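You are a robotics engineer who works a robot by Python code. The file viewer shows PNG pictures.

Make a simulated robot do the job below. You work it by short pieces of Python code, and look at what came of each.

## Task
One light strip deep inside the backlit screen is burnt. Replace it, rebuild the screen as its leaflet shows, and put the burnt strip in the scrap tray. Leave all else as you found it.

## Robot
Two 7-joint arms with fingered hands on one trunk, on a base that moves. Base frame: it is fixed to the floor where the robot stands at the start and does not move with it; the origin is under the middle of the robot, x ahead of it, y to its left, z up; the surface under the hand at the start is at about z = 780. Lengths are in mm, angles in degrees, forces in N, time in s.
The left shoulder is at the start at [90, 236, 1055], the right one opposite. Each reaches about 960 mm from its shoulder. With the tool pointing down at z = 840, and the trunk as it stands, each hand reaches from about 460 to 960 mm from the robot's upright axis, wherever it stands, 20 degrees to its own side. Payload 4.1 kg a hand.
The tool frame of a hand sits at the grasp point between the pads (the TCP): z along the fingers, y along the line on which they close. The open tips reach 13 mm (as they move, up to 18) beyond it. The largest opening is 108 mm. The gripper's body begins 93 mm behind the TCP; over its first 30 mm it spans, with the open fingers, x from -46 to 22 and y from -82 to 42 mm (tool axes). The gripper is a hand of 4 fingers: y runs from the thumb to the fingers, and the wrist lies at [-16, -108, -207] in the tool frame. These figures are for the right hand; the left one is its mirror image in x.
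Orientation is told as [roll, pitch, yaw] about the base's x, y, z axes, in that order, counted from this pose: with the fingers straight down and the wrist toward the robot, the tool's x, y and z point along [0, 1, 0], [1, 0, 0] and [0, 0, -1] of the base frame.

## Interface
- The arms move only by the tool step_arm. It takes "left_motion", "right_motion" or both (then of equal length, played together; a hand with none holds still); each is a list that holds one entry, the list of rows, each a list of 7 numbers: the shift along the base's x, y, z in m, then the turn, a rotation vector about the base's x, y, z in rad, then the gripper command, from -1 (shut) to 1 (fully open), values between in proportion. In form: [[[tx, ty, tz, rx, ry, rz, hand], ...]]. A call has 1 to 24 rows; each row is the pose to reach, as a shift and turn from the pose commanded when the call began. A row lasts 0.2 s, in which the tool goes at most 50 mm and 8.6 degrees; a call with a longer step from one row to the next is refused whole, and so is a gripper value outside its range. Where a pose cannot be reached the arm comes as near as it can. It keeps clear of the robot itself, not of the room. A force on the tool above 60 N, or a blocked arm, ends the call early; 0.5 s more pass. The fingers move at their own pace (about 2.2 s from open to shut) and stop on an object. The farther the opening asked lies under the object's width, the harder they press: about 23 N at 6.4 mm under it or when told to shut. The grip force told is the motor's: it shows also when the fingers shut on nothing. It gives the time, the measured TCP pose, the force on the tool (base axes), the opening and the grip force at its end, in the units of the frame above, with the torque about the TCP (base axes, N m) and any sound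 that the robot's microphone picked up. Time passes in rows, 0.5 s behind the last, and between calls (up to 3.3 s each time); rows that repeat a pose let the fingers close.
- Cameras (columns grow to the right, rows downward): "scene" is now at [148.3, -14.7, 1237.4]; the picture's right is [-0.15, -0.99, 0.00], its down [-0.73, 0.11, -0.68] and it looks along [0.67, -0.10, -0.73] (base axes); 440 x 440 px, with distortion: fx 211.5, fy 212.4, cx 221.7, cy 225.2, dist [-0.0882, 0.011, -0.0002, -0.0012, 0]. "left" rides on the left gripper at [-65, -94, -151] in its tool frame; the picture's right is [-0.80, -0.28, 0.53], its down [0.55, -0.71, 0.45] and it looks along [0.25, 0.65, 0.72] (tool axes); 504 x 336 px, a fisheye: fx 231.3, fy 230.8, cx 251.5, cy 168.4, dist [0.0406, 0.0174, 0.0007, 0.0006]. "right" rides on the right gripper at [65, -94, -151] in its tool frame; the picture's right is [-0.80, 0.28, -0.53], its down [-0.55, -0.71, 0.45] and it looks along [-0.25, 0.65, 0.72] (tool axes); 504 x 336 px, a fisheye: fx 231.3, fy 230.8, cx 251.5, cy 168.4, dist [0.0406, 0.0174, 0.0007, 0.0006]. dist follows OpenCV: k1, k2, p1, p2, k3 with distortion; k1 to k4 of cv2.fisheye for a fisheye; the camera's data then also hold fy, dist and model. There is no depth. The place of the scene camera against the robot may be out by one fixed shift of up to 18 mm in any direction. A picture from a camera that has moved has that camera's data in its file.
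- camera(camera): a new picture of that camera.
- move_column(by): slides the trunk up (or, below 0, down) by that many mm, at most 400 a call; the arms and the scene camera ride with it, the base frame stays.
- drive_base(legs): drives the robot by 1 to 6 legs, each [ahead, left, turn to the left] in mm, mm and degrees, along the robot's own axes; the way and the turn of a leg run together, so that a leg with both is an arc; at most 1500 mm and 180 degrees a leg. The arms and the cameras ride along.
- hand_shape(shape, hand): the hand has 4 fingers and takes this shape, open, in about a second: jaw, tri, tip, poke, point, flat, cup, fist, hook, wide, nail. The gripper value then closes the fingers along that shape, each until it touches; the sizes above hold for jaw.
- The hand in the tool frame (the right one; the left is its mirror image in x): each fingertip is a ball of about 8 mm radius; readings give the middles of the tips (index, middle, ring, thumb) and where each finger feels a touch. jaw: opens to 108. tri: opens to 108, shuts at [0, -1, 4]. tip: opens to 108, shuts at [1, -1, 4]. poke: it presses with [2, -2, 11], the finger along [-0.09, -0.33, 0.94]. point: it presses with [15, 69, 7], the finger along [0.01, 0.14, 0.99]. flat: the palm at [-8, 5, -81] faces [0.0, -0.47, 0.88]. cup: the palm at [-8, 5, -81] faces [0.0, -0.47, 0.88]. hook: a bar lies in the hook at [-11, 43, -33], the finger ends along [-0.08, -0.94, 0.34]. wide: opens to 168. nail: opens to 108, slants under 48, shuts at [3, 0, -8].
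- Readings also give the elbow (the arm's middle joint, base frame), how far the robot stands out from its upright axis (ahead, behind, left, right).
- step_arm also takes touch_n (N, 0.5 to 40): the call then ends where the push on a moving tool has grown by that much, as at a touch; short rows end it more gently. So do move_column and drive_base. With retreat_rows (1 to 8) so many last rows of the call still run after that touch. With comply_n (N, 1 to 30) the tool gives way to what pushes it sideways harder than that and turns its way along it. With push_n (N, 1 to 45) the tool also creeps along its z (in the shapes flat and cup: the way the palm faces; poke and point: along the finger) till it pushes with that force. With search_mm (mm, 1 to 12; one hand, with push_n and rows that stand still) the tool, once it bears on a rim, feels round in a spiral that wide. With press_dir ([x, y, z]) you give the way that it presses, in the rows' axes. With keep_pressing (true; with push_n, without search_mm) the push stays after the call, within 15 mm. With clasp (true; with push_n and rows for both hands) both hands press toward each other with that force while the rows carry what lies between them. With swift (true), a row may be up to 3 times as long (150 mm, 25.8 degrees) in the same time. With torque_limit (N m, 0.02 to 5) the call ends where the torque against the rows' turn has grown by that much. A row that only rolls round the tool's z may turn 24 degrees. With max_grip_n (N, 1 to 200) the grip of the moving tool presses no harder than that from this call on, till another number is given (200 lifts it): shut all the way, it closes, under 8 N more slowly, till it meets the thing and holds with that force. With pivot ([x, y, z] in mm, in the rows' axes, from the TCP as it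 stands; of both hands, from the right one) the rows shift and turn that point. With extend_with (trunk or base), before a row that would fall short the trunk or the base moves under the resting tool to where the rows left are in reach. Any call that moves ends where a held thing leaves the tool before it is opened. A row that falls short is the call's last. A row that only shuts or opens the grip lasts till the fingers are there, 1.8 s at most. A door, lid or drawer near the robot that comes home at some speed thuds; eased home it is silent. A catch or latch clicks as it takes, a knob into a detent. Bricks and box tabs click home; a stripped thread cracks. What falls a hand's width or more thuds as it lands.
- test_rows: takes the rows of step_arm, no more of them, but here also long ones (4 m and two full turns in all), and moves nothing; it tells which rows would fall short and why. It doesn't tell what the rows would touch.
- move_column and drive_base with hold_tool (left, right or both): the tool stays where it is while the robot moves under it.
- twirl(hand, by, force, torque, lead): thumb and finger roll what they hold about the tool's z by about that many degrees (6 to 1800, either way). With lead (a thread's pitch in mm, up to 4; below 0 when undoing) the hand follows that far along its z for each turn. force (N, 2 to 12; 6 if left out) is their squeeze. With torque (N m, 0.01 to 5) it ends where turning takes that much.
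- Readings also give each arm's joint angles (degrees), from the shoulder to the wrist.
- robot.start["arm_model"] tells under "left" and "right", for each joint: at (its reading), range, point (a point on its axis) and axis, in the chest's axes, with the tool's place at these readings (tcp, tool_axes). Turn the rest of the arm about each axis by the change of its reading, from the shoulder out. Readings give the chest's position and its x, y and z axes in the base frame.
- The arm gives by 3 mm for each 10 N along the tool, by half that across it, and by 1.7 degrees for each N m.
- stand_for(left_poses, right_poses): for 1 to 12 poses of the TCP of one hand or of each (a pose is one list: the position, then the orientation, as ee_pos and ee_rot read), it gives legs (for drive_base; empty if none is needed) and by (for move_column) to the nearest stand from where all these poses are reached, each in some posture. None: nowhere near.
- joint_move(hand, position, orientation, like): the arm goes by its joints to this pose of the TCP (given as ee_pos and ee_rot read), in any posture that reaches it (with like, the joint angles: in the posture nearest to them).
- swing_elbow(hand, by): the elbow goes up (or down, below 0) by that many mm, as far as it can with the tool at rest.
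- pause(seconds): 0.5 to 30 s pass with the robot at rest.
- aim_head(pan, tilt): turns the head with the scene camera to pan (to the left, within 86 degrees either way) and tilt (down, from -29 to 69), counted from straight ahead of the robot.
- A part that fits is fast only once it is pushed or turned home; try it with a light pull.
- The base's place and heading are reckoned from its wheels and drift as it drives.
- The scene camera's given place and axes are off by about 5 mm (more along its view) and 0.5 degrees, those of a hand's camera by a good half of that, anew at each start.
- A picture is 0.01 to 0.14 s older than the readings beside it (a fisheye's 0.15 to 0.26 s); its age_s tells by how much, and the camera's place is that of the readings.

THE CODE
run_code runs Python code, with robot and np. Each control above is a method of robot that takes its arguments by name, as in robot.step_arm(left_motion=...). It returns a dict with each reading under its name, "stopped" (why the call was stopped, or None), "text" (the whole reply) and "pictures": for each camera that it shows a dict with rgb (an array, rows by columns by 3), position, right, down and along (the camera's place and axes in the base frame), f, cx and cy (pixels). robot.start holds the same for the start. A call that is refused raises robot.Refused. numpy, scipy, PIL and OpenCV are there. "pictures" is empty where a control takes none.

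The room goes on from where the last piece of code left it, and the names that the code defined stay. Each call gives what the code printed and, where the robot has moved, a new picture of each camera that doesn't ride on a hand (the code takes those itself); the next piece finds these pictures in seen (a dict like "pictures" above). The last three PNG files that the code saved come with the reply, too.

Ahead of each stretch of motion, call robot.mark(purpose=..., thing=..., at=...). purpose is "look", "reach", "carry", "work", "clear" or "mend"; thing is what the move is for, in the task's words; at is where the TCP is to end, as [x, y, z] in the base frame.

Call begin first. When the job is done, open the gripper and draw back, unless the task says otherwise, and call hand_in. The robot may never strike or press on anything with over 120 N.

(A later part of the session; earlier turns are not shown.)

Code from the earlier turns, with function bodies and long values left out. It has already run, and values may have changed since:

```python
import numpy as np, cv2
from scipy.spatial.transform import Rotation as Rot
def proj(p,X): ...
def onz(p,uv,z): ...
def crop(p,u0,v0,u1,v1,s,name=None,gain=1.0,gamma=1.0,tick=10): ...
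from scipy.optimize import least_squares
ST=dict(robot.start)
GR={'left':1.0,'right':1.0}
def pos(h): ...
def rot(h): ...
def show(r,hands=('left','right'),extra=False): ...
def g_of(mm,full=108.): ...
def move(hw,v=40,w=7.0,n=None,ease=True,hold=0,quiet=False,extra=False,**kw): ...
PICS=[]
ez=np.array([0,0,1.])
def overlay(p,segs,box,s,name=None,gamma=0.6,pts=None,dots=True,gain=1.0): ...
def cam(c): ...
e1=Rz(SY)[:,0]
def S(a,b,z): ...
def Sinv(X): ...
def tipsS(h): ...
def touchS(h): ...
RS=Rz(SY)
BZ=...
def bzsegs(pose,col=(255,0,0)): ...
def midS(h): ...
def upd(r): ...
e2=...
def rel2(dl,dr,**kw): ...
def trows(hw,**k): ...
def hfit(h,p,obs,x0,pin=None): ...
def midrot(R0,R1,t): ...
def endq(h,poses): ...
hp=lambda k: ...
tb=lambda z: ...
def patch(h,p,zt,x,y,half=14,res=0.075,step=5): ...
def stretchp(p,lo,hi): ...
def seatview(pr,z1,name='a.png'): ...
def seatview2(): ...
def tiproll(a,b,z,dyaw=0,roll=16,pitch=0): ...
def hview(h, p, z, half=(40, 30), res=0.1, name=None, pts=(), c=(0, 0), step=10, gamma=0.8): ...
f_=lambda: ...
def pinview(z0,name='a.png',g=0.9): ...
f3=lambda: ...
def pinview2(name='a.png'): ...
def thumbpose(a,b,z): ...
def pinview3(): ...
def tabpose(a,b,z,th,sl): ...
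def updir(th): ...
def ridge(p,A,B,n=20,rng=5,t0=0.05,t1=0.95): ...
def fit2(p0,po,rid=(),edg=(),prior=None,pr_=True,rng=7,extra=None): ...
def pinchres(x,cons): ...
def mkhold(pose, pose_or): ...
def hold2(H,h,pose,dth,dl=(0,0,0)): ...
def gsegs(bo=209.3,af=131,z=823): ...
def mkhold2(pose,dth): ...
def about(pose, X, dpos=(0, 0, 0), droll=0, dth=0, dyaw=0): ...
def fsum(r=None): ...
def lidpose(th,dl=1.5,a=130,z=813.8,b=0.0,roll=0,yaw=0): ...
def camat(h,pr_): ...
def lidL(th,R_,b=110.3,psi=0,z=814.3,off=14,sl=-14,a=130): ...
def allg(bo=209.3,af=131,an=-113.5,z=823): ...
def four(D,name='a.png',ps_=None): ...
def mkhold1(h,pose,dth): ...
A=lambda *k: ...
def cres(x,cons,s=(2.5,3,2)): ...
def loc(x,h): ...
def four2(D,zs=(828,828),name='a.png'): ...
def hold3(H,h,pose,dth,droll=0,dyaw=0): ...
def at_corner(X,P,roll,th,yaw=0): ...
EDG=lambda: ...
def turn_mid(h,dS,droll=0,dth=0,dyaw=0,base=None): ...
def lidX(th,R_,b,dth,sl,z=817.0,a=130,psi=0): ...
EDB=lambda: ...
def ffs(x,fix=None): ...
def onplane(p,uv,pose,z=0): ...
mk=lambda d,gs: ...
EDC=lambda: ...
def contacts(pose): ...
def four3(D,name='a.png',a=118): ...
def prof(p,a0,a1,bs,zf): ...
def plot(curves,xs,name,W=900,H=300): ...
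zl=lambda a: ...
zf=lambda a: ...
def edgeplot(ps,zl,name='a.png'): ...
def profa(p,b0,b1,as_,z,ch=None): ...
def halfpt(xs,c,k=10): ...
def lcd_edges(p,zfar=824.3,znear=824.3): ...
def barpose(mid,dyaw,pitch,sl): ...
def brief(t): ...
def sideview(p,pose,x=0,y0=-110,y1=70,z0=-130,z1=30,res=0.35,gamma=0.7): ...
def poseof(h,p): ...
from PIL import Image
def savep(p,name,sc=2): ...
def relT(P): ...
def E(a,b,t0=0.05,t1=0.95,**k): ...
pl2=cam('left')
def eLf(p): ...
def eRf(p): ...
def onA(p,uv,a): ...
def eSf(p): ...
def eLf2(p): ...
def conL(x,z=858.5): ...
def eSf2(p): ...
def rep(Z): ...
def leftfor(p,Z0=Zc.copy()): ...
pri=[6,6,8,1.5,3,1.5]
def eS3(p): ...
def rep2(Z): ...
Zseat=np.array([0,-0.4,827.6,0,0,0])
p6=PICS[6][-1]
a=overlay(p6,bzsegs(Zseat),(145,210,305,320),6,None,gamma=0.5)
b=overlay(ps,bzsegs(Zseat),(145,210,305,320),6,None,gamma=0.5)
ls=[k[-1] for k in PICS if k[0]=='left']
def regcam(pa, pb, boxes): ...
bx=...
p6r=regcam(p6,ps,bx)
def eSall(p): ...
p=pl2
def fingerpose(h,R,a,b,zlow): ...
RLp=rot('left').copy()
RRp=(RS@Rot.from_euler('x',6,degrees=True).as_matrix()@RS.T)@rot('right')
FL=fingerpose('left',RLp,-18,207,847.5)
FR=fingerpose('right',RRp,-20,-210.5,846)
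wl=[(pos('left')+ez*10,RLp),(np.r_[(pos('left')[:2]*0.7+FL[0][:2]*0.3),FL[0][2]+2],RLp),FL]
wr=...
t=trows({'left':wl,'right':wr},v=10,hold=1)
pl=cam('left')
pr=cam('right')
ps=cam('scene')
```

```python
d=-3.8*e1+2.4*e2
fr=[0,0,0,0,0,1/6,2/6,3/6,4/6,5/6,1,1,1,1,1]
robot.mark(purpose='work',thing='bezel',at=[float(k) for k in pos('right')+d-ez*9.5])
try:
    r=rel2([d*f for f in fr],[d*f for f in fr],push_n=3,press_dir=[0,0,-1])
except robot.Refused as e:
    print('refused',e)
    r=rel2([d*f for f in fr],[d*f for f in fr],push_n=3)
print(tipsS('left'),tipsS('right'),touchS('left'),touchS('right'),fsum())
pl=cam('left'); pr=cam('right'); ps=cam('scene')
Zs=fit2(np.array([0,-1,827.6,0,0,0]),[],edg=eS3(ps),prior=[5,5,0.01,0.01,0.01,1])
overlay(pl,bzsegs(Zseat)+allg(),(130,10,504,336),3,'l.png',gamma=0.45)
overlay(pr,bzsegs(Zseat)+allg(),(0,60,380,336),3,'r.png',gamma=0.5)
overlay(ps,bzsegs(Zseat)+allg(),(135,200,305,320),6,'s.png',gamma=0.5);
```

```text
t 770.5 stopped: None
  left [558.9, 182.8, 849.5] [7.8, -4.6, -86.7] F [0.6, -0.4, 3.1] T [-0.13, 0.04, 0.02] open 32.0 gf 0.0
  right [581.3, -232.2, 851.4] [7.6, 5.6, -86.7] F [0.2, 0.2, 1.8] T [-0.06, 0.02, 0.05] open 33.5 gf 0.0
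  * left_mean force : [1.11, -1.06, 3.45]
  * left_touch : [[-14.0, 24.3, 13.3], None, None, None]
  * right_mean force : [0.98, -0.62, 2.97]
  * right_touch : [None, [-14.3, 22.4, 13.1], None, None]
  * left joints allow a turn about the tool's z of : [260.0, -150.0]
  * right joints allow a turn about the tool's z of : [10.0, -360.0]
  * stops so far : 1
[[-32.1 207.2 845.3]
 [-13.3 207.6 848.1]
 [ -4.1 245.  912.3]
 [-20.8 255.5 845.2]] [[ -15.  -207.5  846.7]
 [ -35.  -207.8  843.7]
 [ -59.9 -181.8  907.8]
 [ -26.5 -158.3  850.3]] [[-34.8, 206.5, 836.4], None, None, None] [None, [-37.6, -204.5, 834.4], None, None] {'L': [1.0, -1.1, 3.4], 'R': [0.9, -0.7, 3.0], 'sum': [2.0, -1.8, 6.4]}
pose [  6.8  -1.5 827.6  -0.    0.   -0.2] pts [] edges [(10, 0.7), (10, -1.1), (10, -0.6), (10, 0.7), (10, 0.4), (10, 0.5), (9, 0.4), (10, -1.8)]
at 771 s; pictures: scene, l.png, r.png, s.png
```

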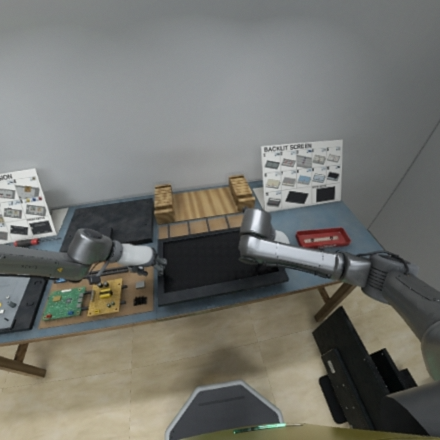

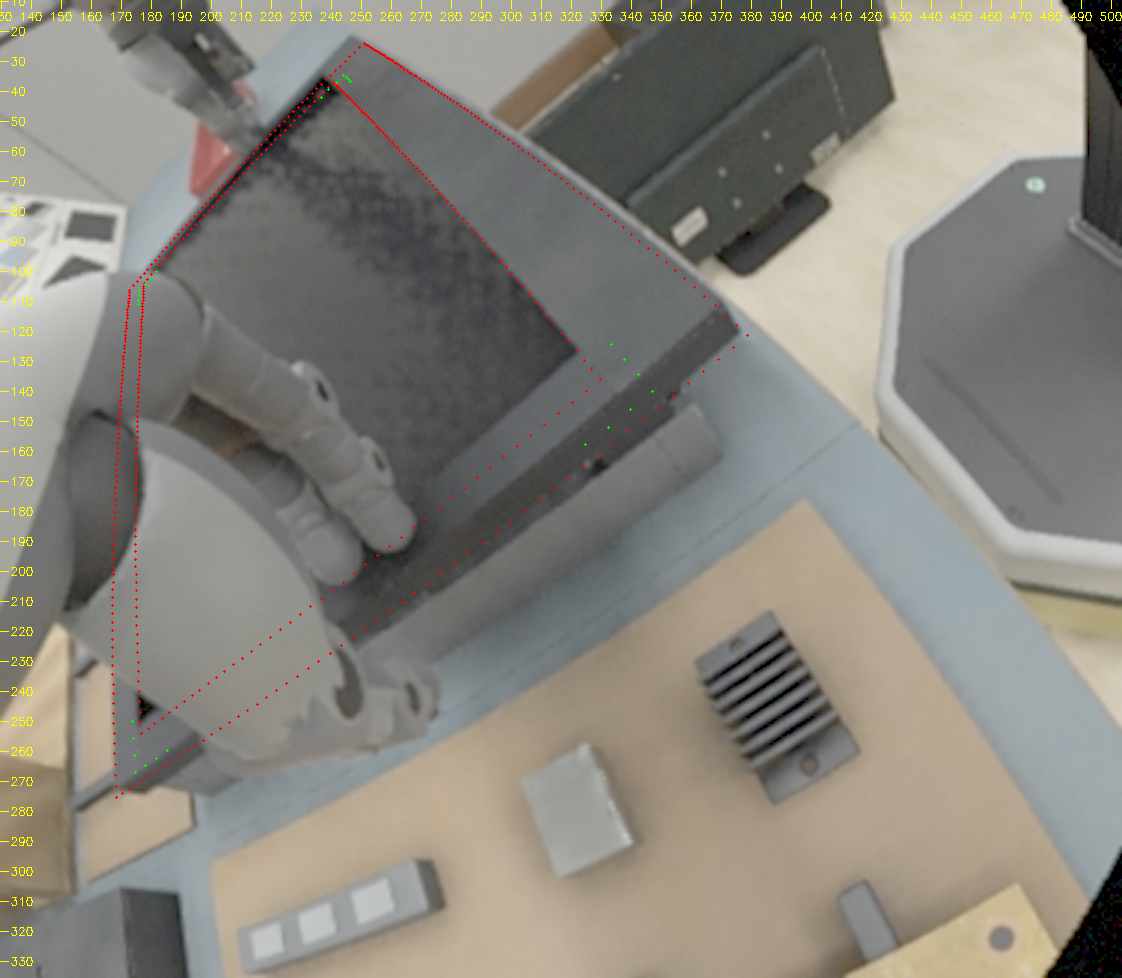

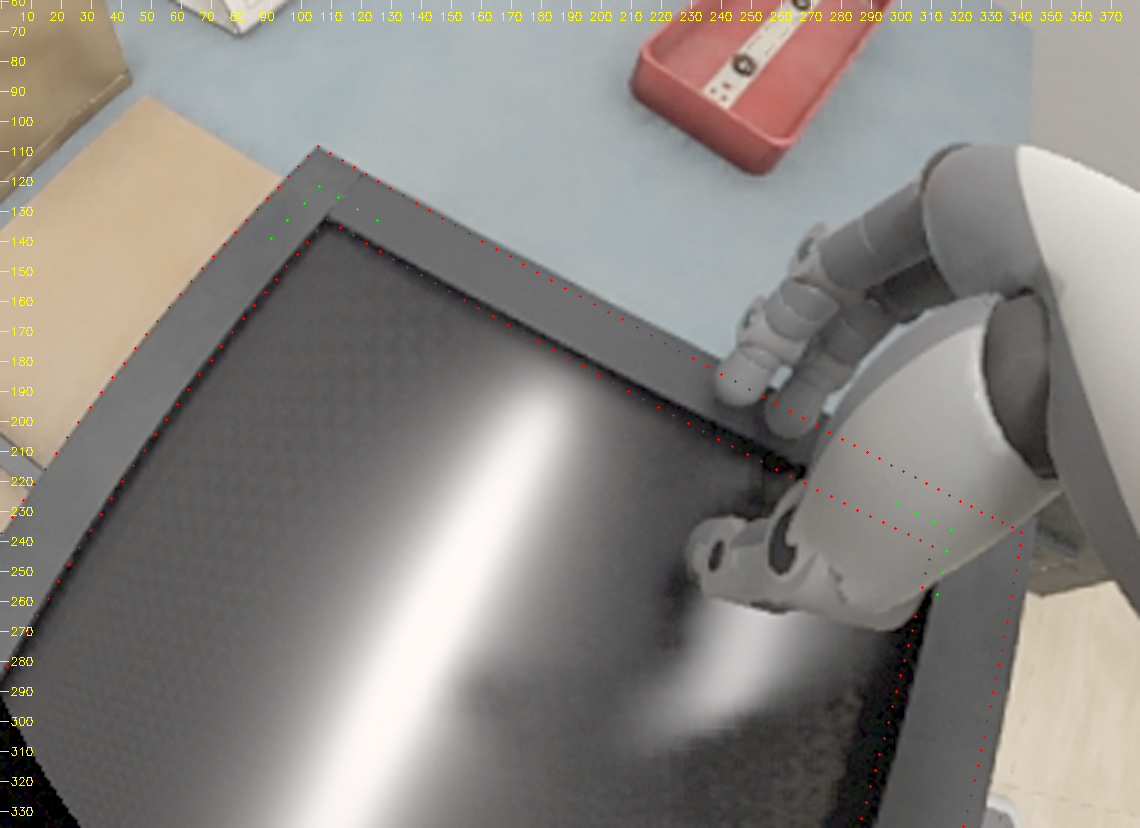

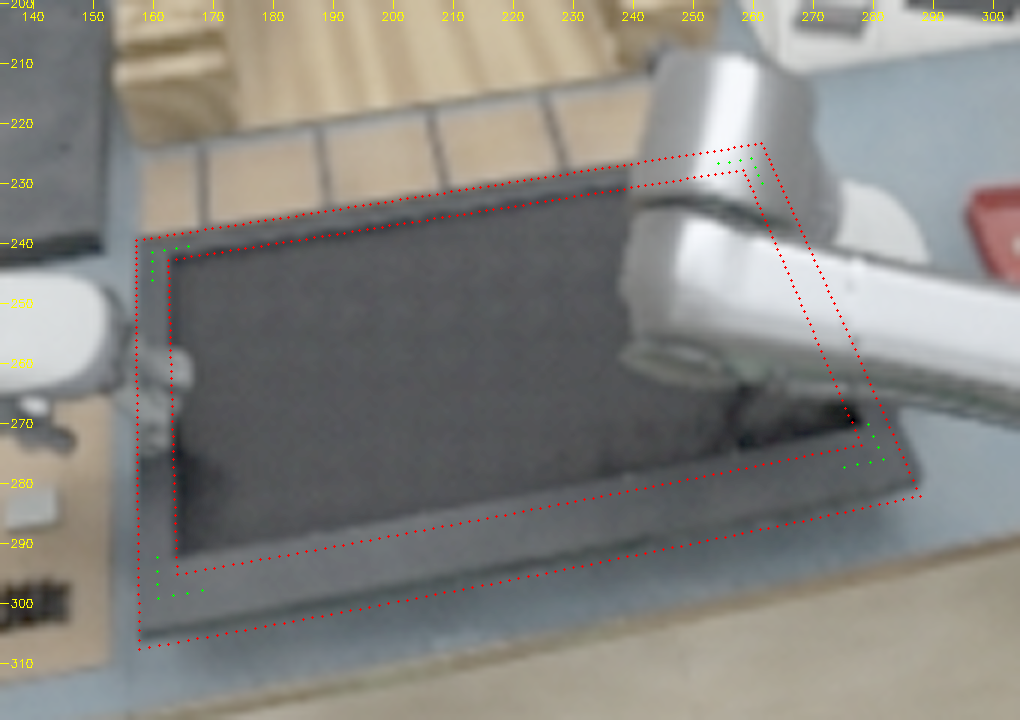

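```python
ss=[k[-1] for k in PICS if k[0]=='scene']; ls=[k[-1] for k in PICS if k[0]=='left']; rs=[k[-1] for k in PICS if k[0]=='right']
ref=ss[-3]
for p in (ss[-3],ss[-2],ss[-1]):
    import io,contextlib
    with contextlib.redirect_stdout(io.StringIO()): q=regcam(p,ref,bx) if p is not ref else p
    Zs=fit2(np.array([3,-2,834,0.2,2.3,0]),[],edg=eS3(q),prior=[5,5,0.01,0.01,0.01,1])
Image.fromarray(np.hstack([crop(ls[-2],300,95,400,195,6,None,gamma=0.4),crop(ls[-1],300,95,400,195,6,None,gamma=0.4)])).save('l.png')
Image.fromarray(np.hstack([crop(ls[-2],150,225,250,305,6,None,gamma=0.4),crop(ls[-1],150,225,250,305,6,None,gamma=0.4)])).save('l2.png')
Image.fromarray(np.hstack([crop(rs[-2],60,80,160,180,6,None,gamma=0.4),crop(rs[-1],60,80,160,180,6,None,gamma=0.4)])).save('r.png')
```

```text
pose [  3.6  -3.  834.    0.2   2.3  -0.2] pts [] edges [(10, 0.9), (10, -0.9), (10, -0.0), (10, 0.2), (10, -0.2), (10, 0.1), (10, 0.1), (10, -0.3)]
pose [  3.6  -2.9 834.    0.2   2.3  -0.1] pts [] edges [(10, 0.8), (10, -0.8), (10, 0.0), (10, 0.1), (10, -0.2), (10, 0.1), (10, 0.1), (10, -0.2)]
pose [  2.8  -2.6 834.    0.2   2.3  -0.3] pts [] edges [(10, 0.9), (10, -0.9), (10, -0.1), (10, 0.1), (10, -0.1), (10, 0.2), (8, 0.1), (10, -0.4)]
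at 771 s; pictures: l.png, l2.png, r.png
```

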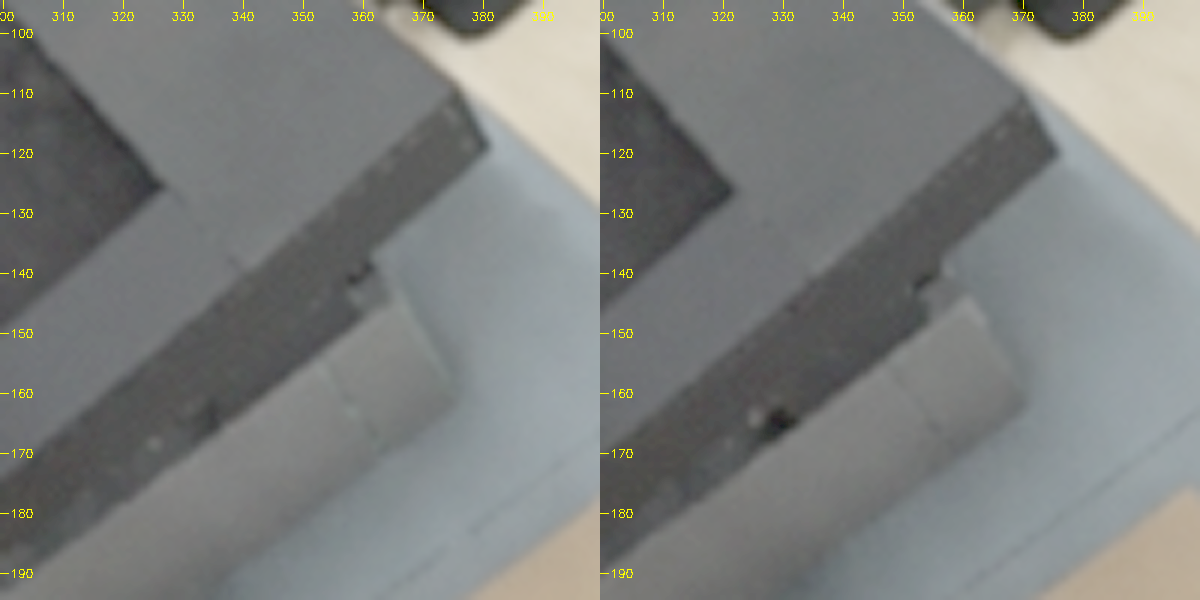

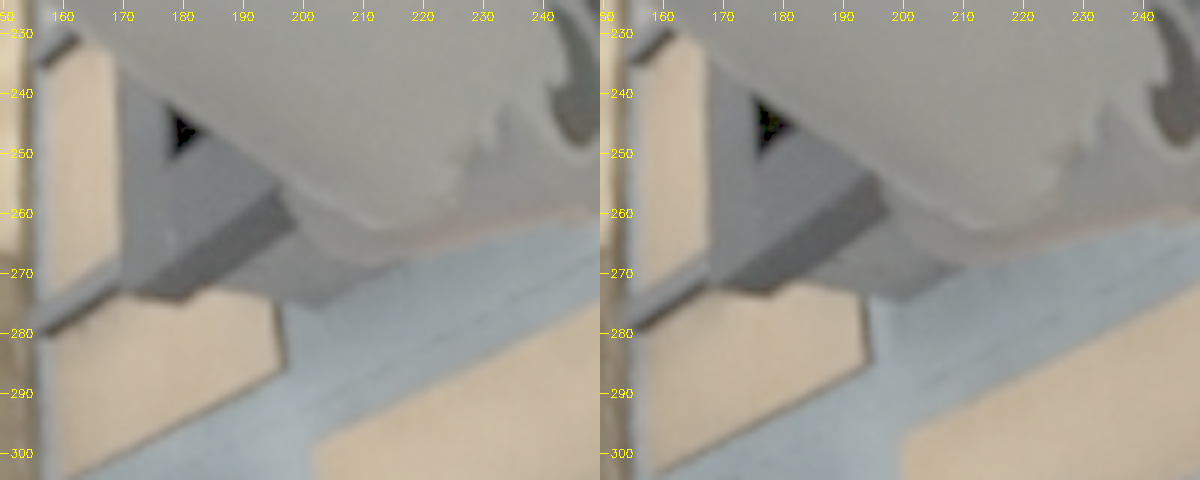

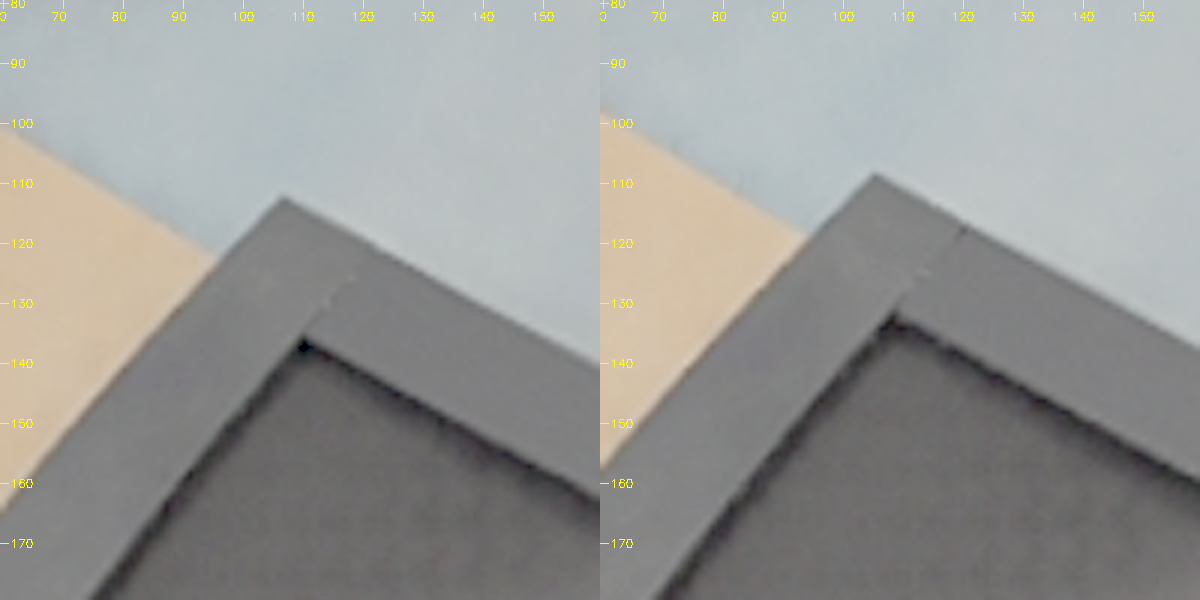

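```python
def midpose(h,R,a,b,zthumb):
    t=np.array(ST[h+'_fingertips'])@R.T; m=(t[:2].mean(0)+t[3])/2
    p=S(a,b,0)-m; p[2]=zthumb-t[3,2]; return p,R
ML=midpose('left',rot('left'),-21,206.3,835.0); MR=midpose('right',rot('right'),-24,-210.0,837.0)
for h,P in (('left',ML),('right',MR)): print(h,Sinv(P[0]+np.array(ST[h+'_fingertips'])@P[1].T).round(1).tolist())
wl=[(pos('left')+ez*3.5-e2*2,ML[1]),(np.r_[ML[0][:2],pos('left')[2]+2.5],ML[1]),ML]
wr=[(pos('right')+ez*3.5-e2*2,MR[1]),(np.r_[MR[0][:2],pos('right')[2]+2.5],MR[1]),MR]
t=trows({'left':wl,'right':wr},v=[4,10,5],hold=1); print(t)
robot.mark(purpose='mend',thing='bezel',at=[float(k) for k in MR[0]])
r=move({'left':wl,'right':wr},v=[4,10,5],hold=1,touch_n=6)
print(tipsS('left'),tipsS('right'),touchS('left'),touchS('right'),fsum(),midS('left'),midS('right'))
pl=cam('left'); pr=cam('right'); ps=cam('scene')
Zn=np.array([2.5,-2.6,834.2,0.2,2.3,0])
overlay(pl,bzsegs(Zn)+allg(),(130,10,504,336),3,'l.png',gamma=0.45)
overlay(pr,bzsegs(Zn)+allg(),(0,60,380,336),3,'r.png',gamma=0.5);
```

```text
left [[-31.3, 182.1, 835.1], [-12.5, 182.5, 837.9], [-3.3, 219.8, 902.0], [-20.1, 230.3, 835.0]]
right [[-13.2, -234.5, 833.3], [-33.2, -234.8, 830.3], [-58.2, -208.8, 894.5], [-24.8, -185.3, 837.0]]
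(9, ['every row is in reach'])
t 773.0 stopped: None
  left [561.6, 158.8, 840.2] [7.8, -4.5, -86.7] F [-0.7, -0.5, 0.3] T [0.01, 0.02, 0.03] open 32.0 gf 0.1
  right [584.5, -260.1, 837.3] [7.6, 5.8, -86.7] F [-1.0, 0.4, 0.5] T [0.02, 0.04, -0.01] open 33.5 gf 0.0
  * left joints allow a turn about the tool's z of : [270.0, -150.0]
  * right joints allow a turn about the tool's z of : [20.0, -360.0]
  * stops so far : 1
[[-30.5 184.5 835.6]
 [-12.1 183.5 838.8]
 [ -2.8 220.7 903. ]
 [-19.6 231.3 836. ]] [[ -13.4 -235.6  832.5]
 [ -32.3 -235.4  828.8]
 [ -58.4 -210.   893.7]
 [ -25.  -186.4  836.3]] None None {'L': [-0.7, -0.5, 0.3], 'R': [-1.0, 0.5, 0.5], 'sum': [-1.7, 0.0, 0.8]} [-20.44 207.67 836.58] [ -23.93 -210.94  833.48]
at 773 s; pictures: scene, l.png, r.png
```

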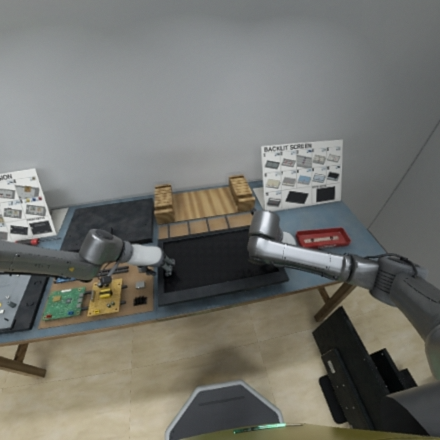

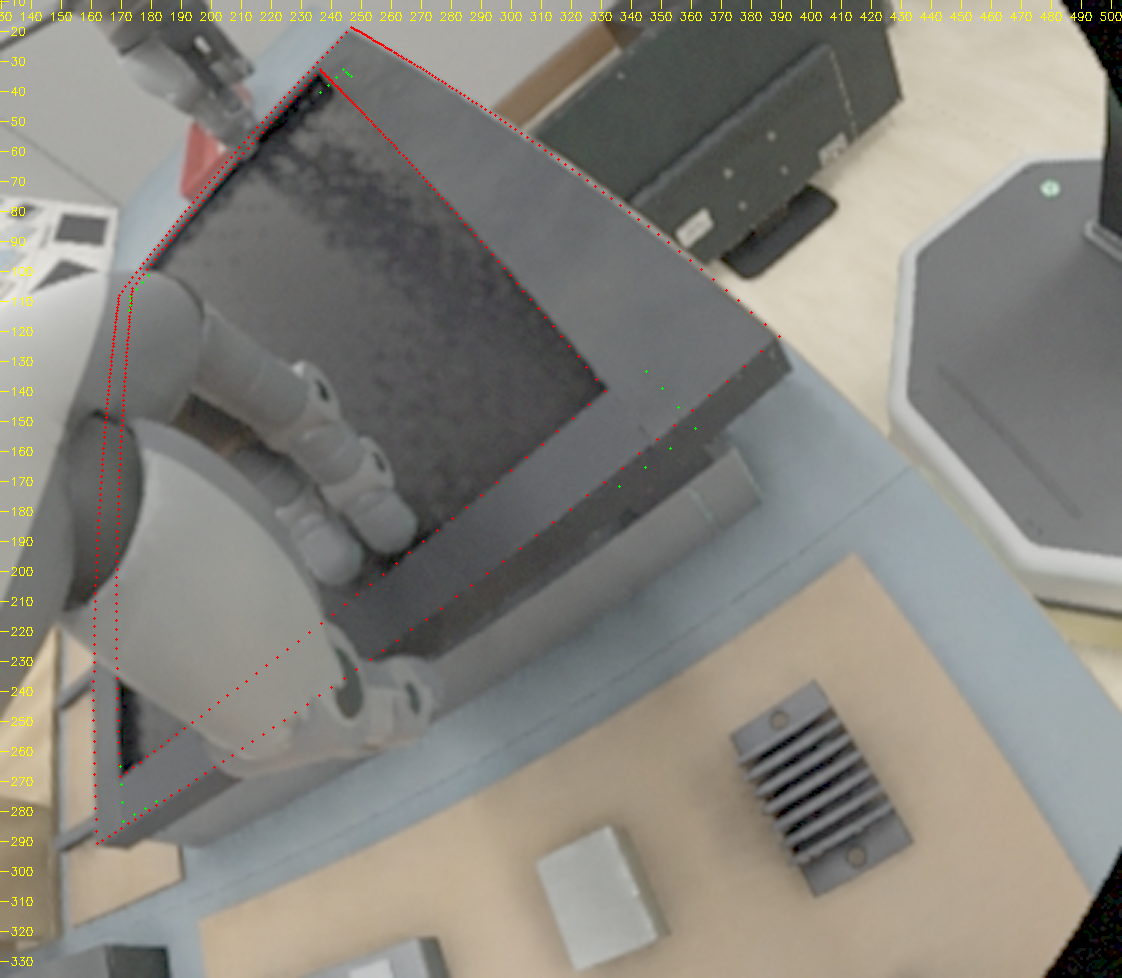

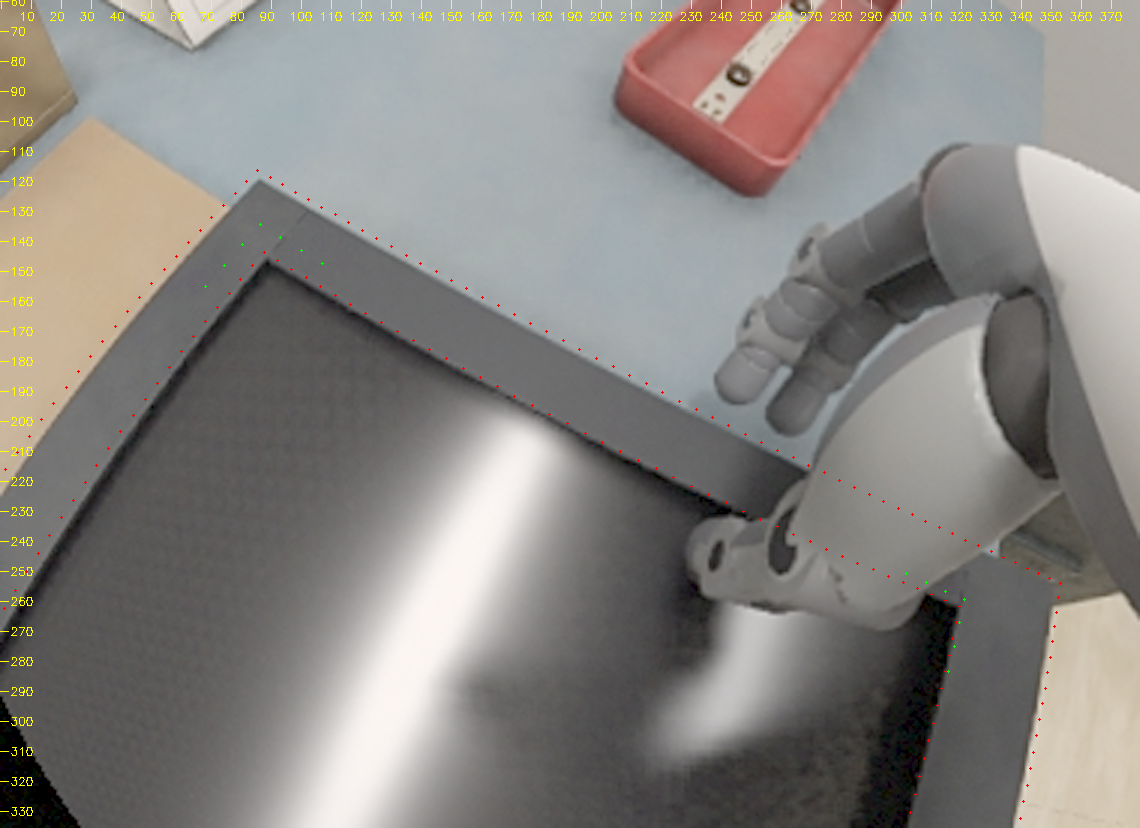

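```python
d=-3.5*e1+2.0*e2
fr=[0,0,0,0,0.25,0.5,0.75,1,1,1]
dl=[d*f-ez*1.0 for f in fr]; dr=[d*f-ez*0.7+e2*0.5 for f in fr]
GR['left']=GR['right']=g_of(14)
robot.mark(purpose='work',thing='bezel',at=[float(k) for k in pos('right')+d])
r=rel2(dl,dr,max_grip_n=7)
print(tipsS('left'),tipsS('right'),touchS('left'),touchS('right'),fsum(),midS('left'),midS('right'))
pl=cam('left'); pr=cam('right'); ps=cam('scene')
with contextlib.redirect_stdout(io.StringIO()): q=regcam(ps,ref,bx)
Zs=fit2(np.array([0,-1,834,0.2,2.3,0]),[],edg=eS3(q),prior=[5,5,0.01,0.01,0.01,1])
Zs=fit2(np.array([0,-1,834,0.2,2.3,0]),[],edg=eS3(q),prior=[5,5,1,0.3,1,1])
Zn=np.array([-0.5,-0.6,834.2,0.2,2.3,0])
overlay(pl,bzsegs(Zn)+allg(),(130,10,504,336),3,'l.png',gamma=0.45)
overlay(pr,bzsegs(Zn)+allg(),(0,60,380,336),3,'r.png',gamma=0.5);
crop(pl,300,100,410,210,8,'l2.png',gamma=0.4);
```

```text
t 775.4 stopped: None
  left [559.2, 160.4, 838.1] [7.9, -4.4, -86.7] F [4.6, -0.5, -0.2] T [-0.01, -0.06, -0.03] open 17.0 gf 6.9
  right [580.2, -257.3, 836.1] [7.6, 5.8, -86.7] F [-0.9, -0.8, 0.1] T [-0.02, -0.04, 0.02] open 17.4 gf 7.0
  * left_mean force : [4.32, -0.96, 0.59]
  * left_touch : [[-8.8, 10.2, 4.1], [9.2, 9.5, 5.2], None, [0.4, -10.9, 3.0]]
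  * right_mean force : [-0.26, -0.62, 0.07]
  * right_touch : [[9.4, 9.4, 5.7], [-10.2, 10.0, 3.9], None, [-1.4, -11.1, 3.7]]
  * left joints allow a turn about the tool's z of : [270.0, -150.0]
  * right joints allow a turn about the tool's z of : [20.0, -360.0]
  * stops so far : 1
[[-32.7 194.5 834.3]
 [-14.8 193.7 836.5]
 [ -7.4 220.4 910.5]
 [-23.5 226.5 834.1]] [[ -18.  -225.2  832.1]
 [ -36.3 -224.4  829.8]
 [ -63.9 -210.3  903.7]
 [ -26.9 -191.5  835.2]] [[-31.9, 199.0, 833.6], [-14.0, 199.8, 835.0], None, [-22.9, 220.2, 834.4]] [[-17.7, -217.6, 830.8], [-37.3, -218.1, 829.9], None, [-28.6, -197.2, 833.4]] {'L': [4.3, -1.2, 0.6], 'R': [-0.3, -0.6, 0.1], 'sum': [4.0, -1.8, 0.7]} [-23.61 210.3  834.75] [ -27.03 -208.13  833.08]
pose [  0.4  -1.1 834.    0.2   2.3  -0.9] pts [] edges [(10, 0.8), (10, -0.6), (10, 0.1), (10, 0.1), (10, -0.2), (9, 0.1), (9, 0.0), (10, -0.1)]
pose [  0.2  -1.1 834.3   0.2   2.1  -0.8] pts [] edges [(10, 0.7), (10, -0.7), (10, -0.0), (10, 0.1), (10, -0.1), (9, 0.1), (9, 0.0), (10, -0.1)]
at 775 s; pictures: scene, l.png, r.png, l2.png
```

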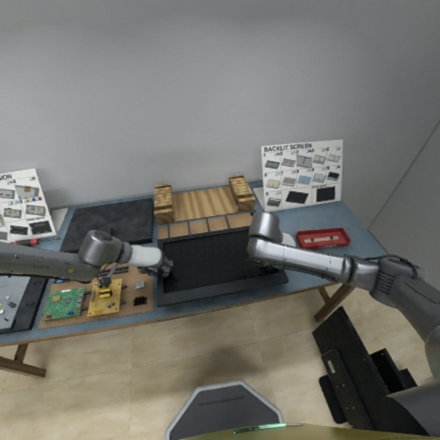

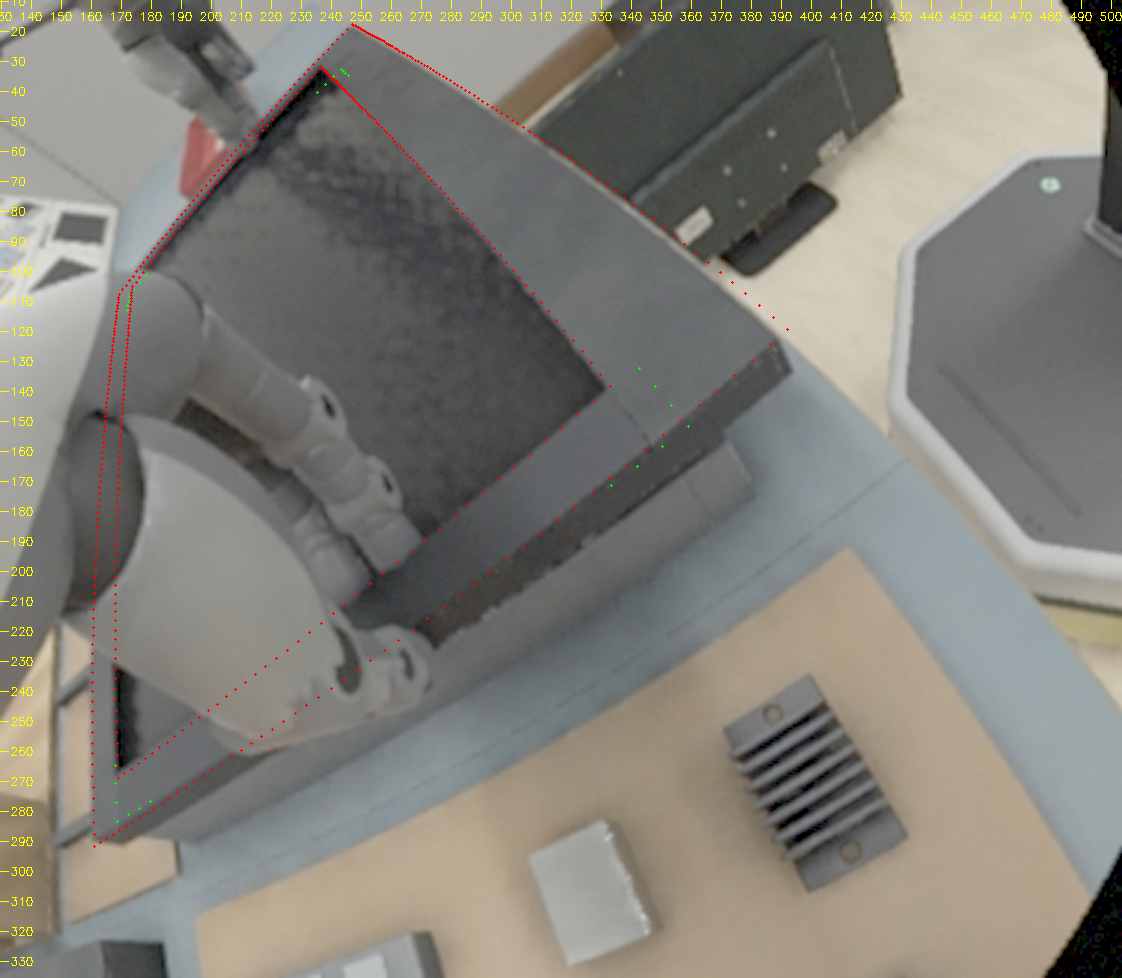

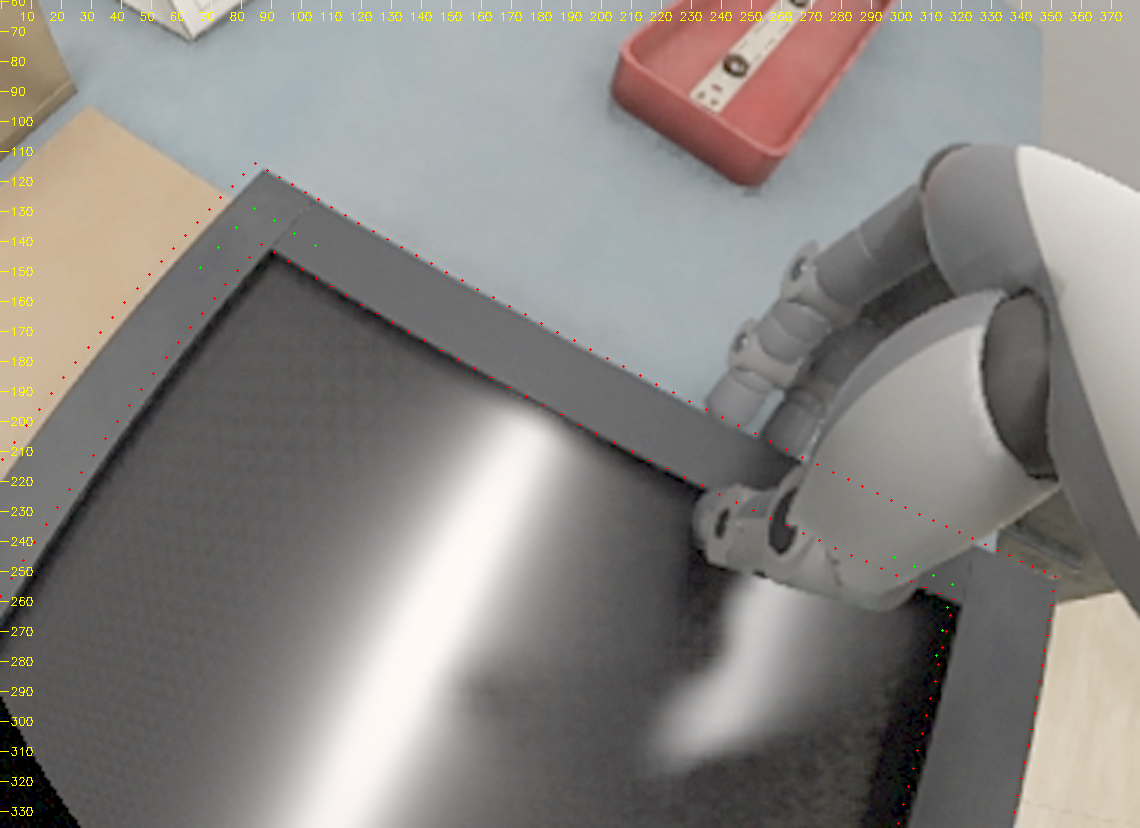

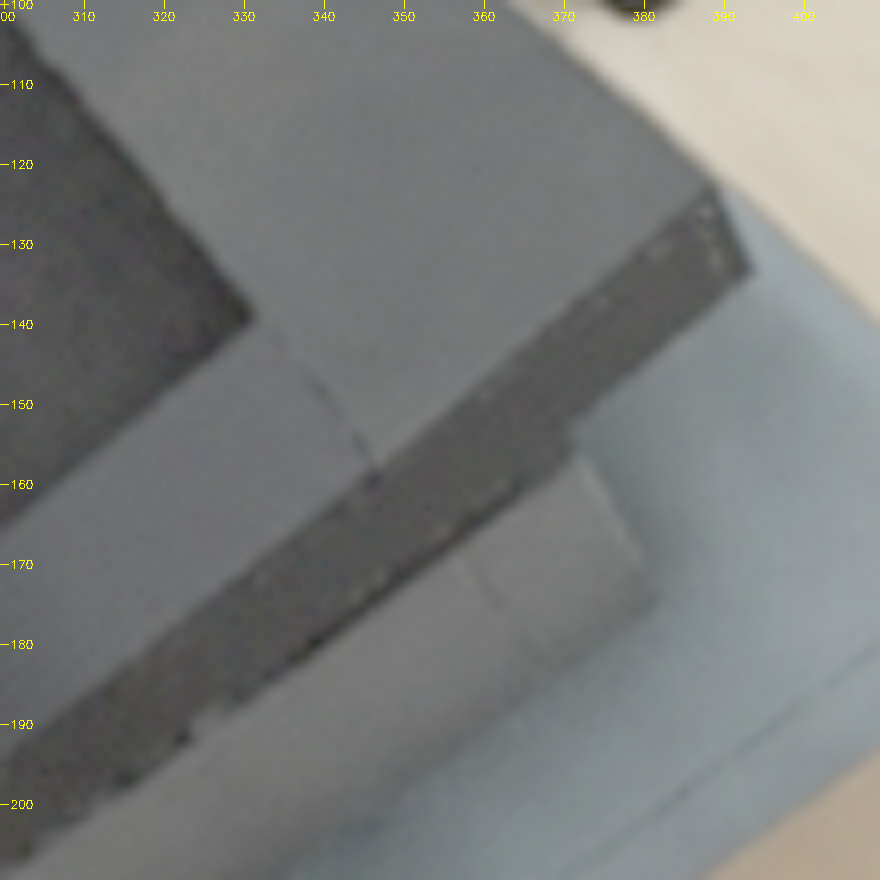

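```python
po=[(pr,BZ['ofr'],np.array([88.,116.])),(pr,BZ['ifr'],np.array([90.5,142.5])),(pr,BZ['inr'],np.array([320.,262.]))]
poL=[(pl,BZ['inl'],np.array([331.5,139.])),(pl,BZ['onl'],np.array([388.5,121.5])),(pl,BZ['ofl'],np.array([161.5,289.5])),(pl,BZ['ifl'],np.array([169.,266.]))]
Zg=np.array([0,-0.5,833,0,2,0])
Za=fit2(Zg,po,edg=eRf(pr),prior=pri); rep2(Za)
Zb=fit2(Zg,poL,prior=pri); rep2(Zb)
Zd=fit2(Za,po+poL,edg=eRf(pr)+eS3(q),prior=pri); rep2(Zd)
overlay(q,bzsegs(Zd),(135,200,305,320),6,'s.png',gamma=0.5);
```

```text
pose [ -5.7  -0.4 834.6   0.6   1.2   0. ] pts [[0.1, -0.6], [-0.1, 0.6], [-0.4, -0.2]] edges [(9, 0.0), (10, -0.3), (10, 0.3), (10, 0.1), (10, -0.2)]
   skirt corners [[133.5, 218.8, 818.9], [133.6, -219.1, 814.6], [-148.5, 218.7, 824.7], [-148.4, -219.3, 820.4]] 
   bars [-22.7 208.1 837. ] [ -22.6 -208.9  832.9]
pose [  1.   -4.7 833.1  -0.3   1.5   0.1] pts [[-0.0, 0.0], [0.1, -0.1], [-0.2, -0.5], [0.2, 0.6]] edges []
   skirt corners [[139.8, 214.4, 813.2], [140.4, -223.6, 815.6], [-142.1, 214.1, 820.6], [-141.5, -223.9, 823.0]] 
   bars [-16.2 203.8 832.4] [ -15.7 -213.2  834.7]
pose [ -1.1  -0.5 834.1   0.4   2.7  -0.6] pts [[0.4, -0.2], [-0.2, 0.1], [-0.8, -0.5], [-0.3, 0.7], [2.3, -0.5], [-1.1, 1.4], [-0.8, 2.6]] edges [(9, 0.1), (10, -0.3), (10, -0.0), (10, 0.9), (10, -0.9), (10, 0.6), (10, -0.9), (10, -0.3), (10, -0.4), (10, -0.6), (10, -0.1), (9, -0.1), (10, -0.2)]
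   skirt corners [[139.9, 217.1, 814.3], [135.1, -220.9, 811.0], [-141.7, 220.1, 827.4], [-146.6, -217.9, 824.1]] 
   bars [-15.8 208.1 836.5] [ -20.4 -208.8  833.3]
at 775 s; pictures: s.png
```

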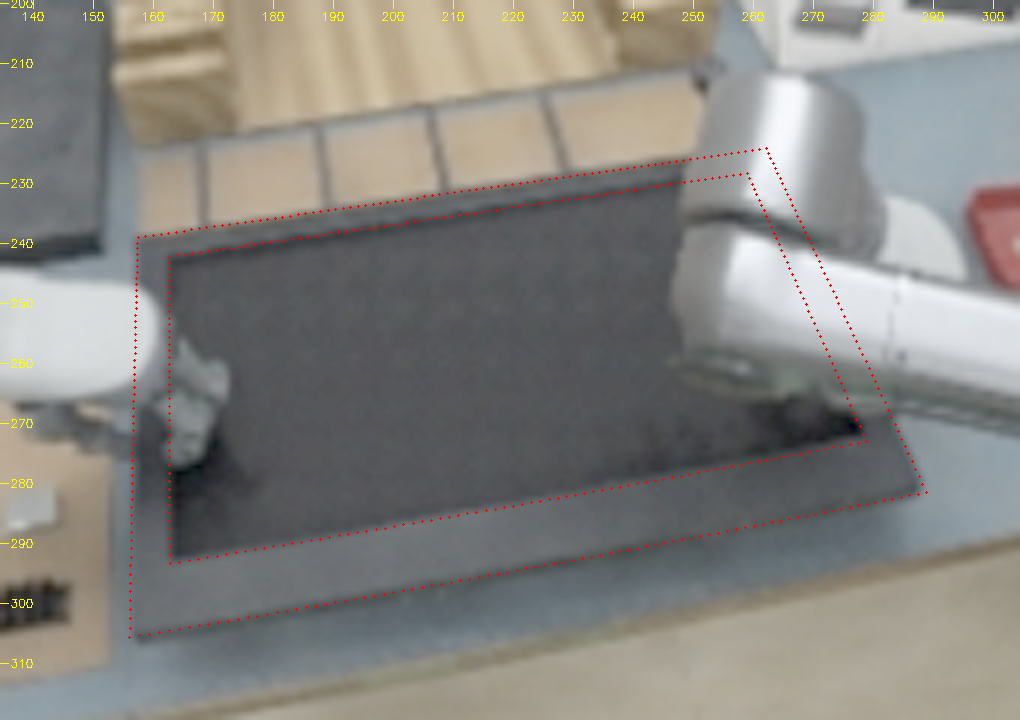

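```python
dl=e1*1.2/1000
rowsL=[[*map(float,dl),0,0,0,g_of(14)]]*2+[[*map(float,dl),0,0,0,g_of(32)]]*3
rowsR=[[0,0,0,0,0,0,g_of(14)]]*2+[[0,0,0,0,0,0,g_of(34)]]*3
r=upd(robot.step_arm(left_motion=[rowsL],right_motion=[rowsR])); GR['left']=g_of(32); GR['right']=g_of(34); show(r)
print(tipsS('left'),tipsS('right'),touchS('left'),touchS('right'),fsum())
pl=cam('left'); pr=cam('right'); ps=cam('scene')
with contextlib.redirect_stdout(io.StringIO()): q=regcam(ps,ref,bx)
Zs=fit2(np.array([0,-1,827.6,0,0,0]),[],edg=eS3(q),prior=[5,5,0.01,0.01,0.01,1])
overlay(pl,bzsegs(Zseat)+allg(),(130,10,504,336),3,'l.png',gamma=0.45)
overlay(pr,bzsegs(Zseat)+allg(),(0,60,380,336),3,'r.png',gamma=0.5)
overlay(q,bzsegs(Zseat),(135,200,305,320),6,'s.png',gamma=0.5);
```

```text
t 777.5 stopped: None
  left [558.7, 161.6, 837.9] [7.8, -4.5, -86.7] F [-0.3, -0.8, 0.0] T [0.0, 0.03, 0.01] open 31.6 gf 0.1
  right [580.1, -257.1, 836.4] [7.6, 5.8, -86.7] F [0.6, -0.5, -0.8] T [0.01, -0.01, -0.01] open 33.6 gf 0.1
  * left_mean force : [1.01, -0.32, -0.19]
  * right_mean force : [-0.15, 0.2, -0.19]
  * left joints allow a turn about the tool's z of : [270.0, -150.0]
  * right joints allow a turn about the tool's z of : [20.0, -360.0]
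  * stops so far : 1
[[-32.6 186.5 832.9]
 [-15.2 186.8 837.3]
 [ -5.8 223.9 899.9]
 [-21.5 234.9 833.7]] [[ -17.3 -232.7  831.7]
 [ -36.4 -232.9  827.8]
 [ -62.8 -206.9  893.1]
 [ -29.2 -182.2  835.9]] None None {'L': [1.0, -0.4, -0.2], 'R': [-0.1, 0.2, -0.2], 'sum': [0.9, -0.2, -0.4]}
pose [  2.1  -1.1 827.6  -0.   -0.   -0.7] pts [] edges [(10, 0.8), (10, -0.8), (10, 0.1), (10, 0.1), (10, -0.2), (10, 0.3), (9, 0.1), (10, -0.2)]
at 778 s; pictures: scene, l.png, r.png, s.png
```

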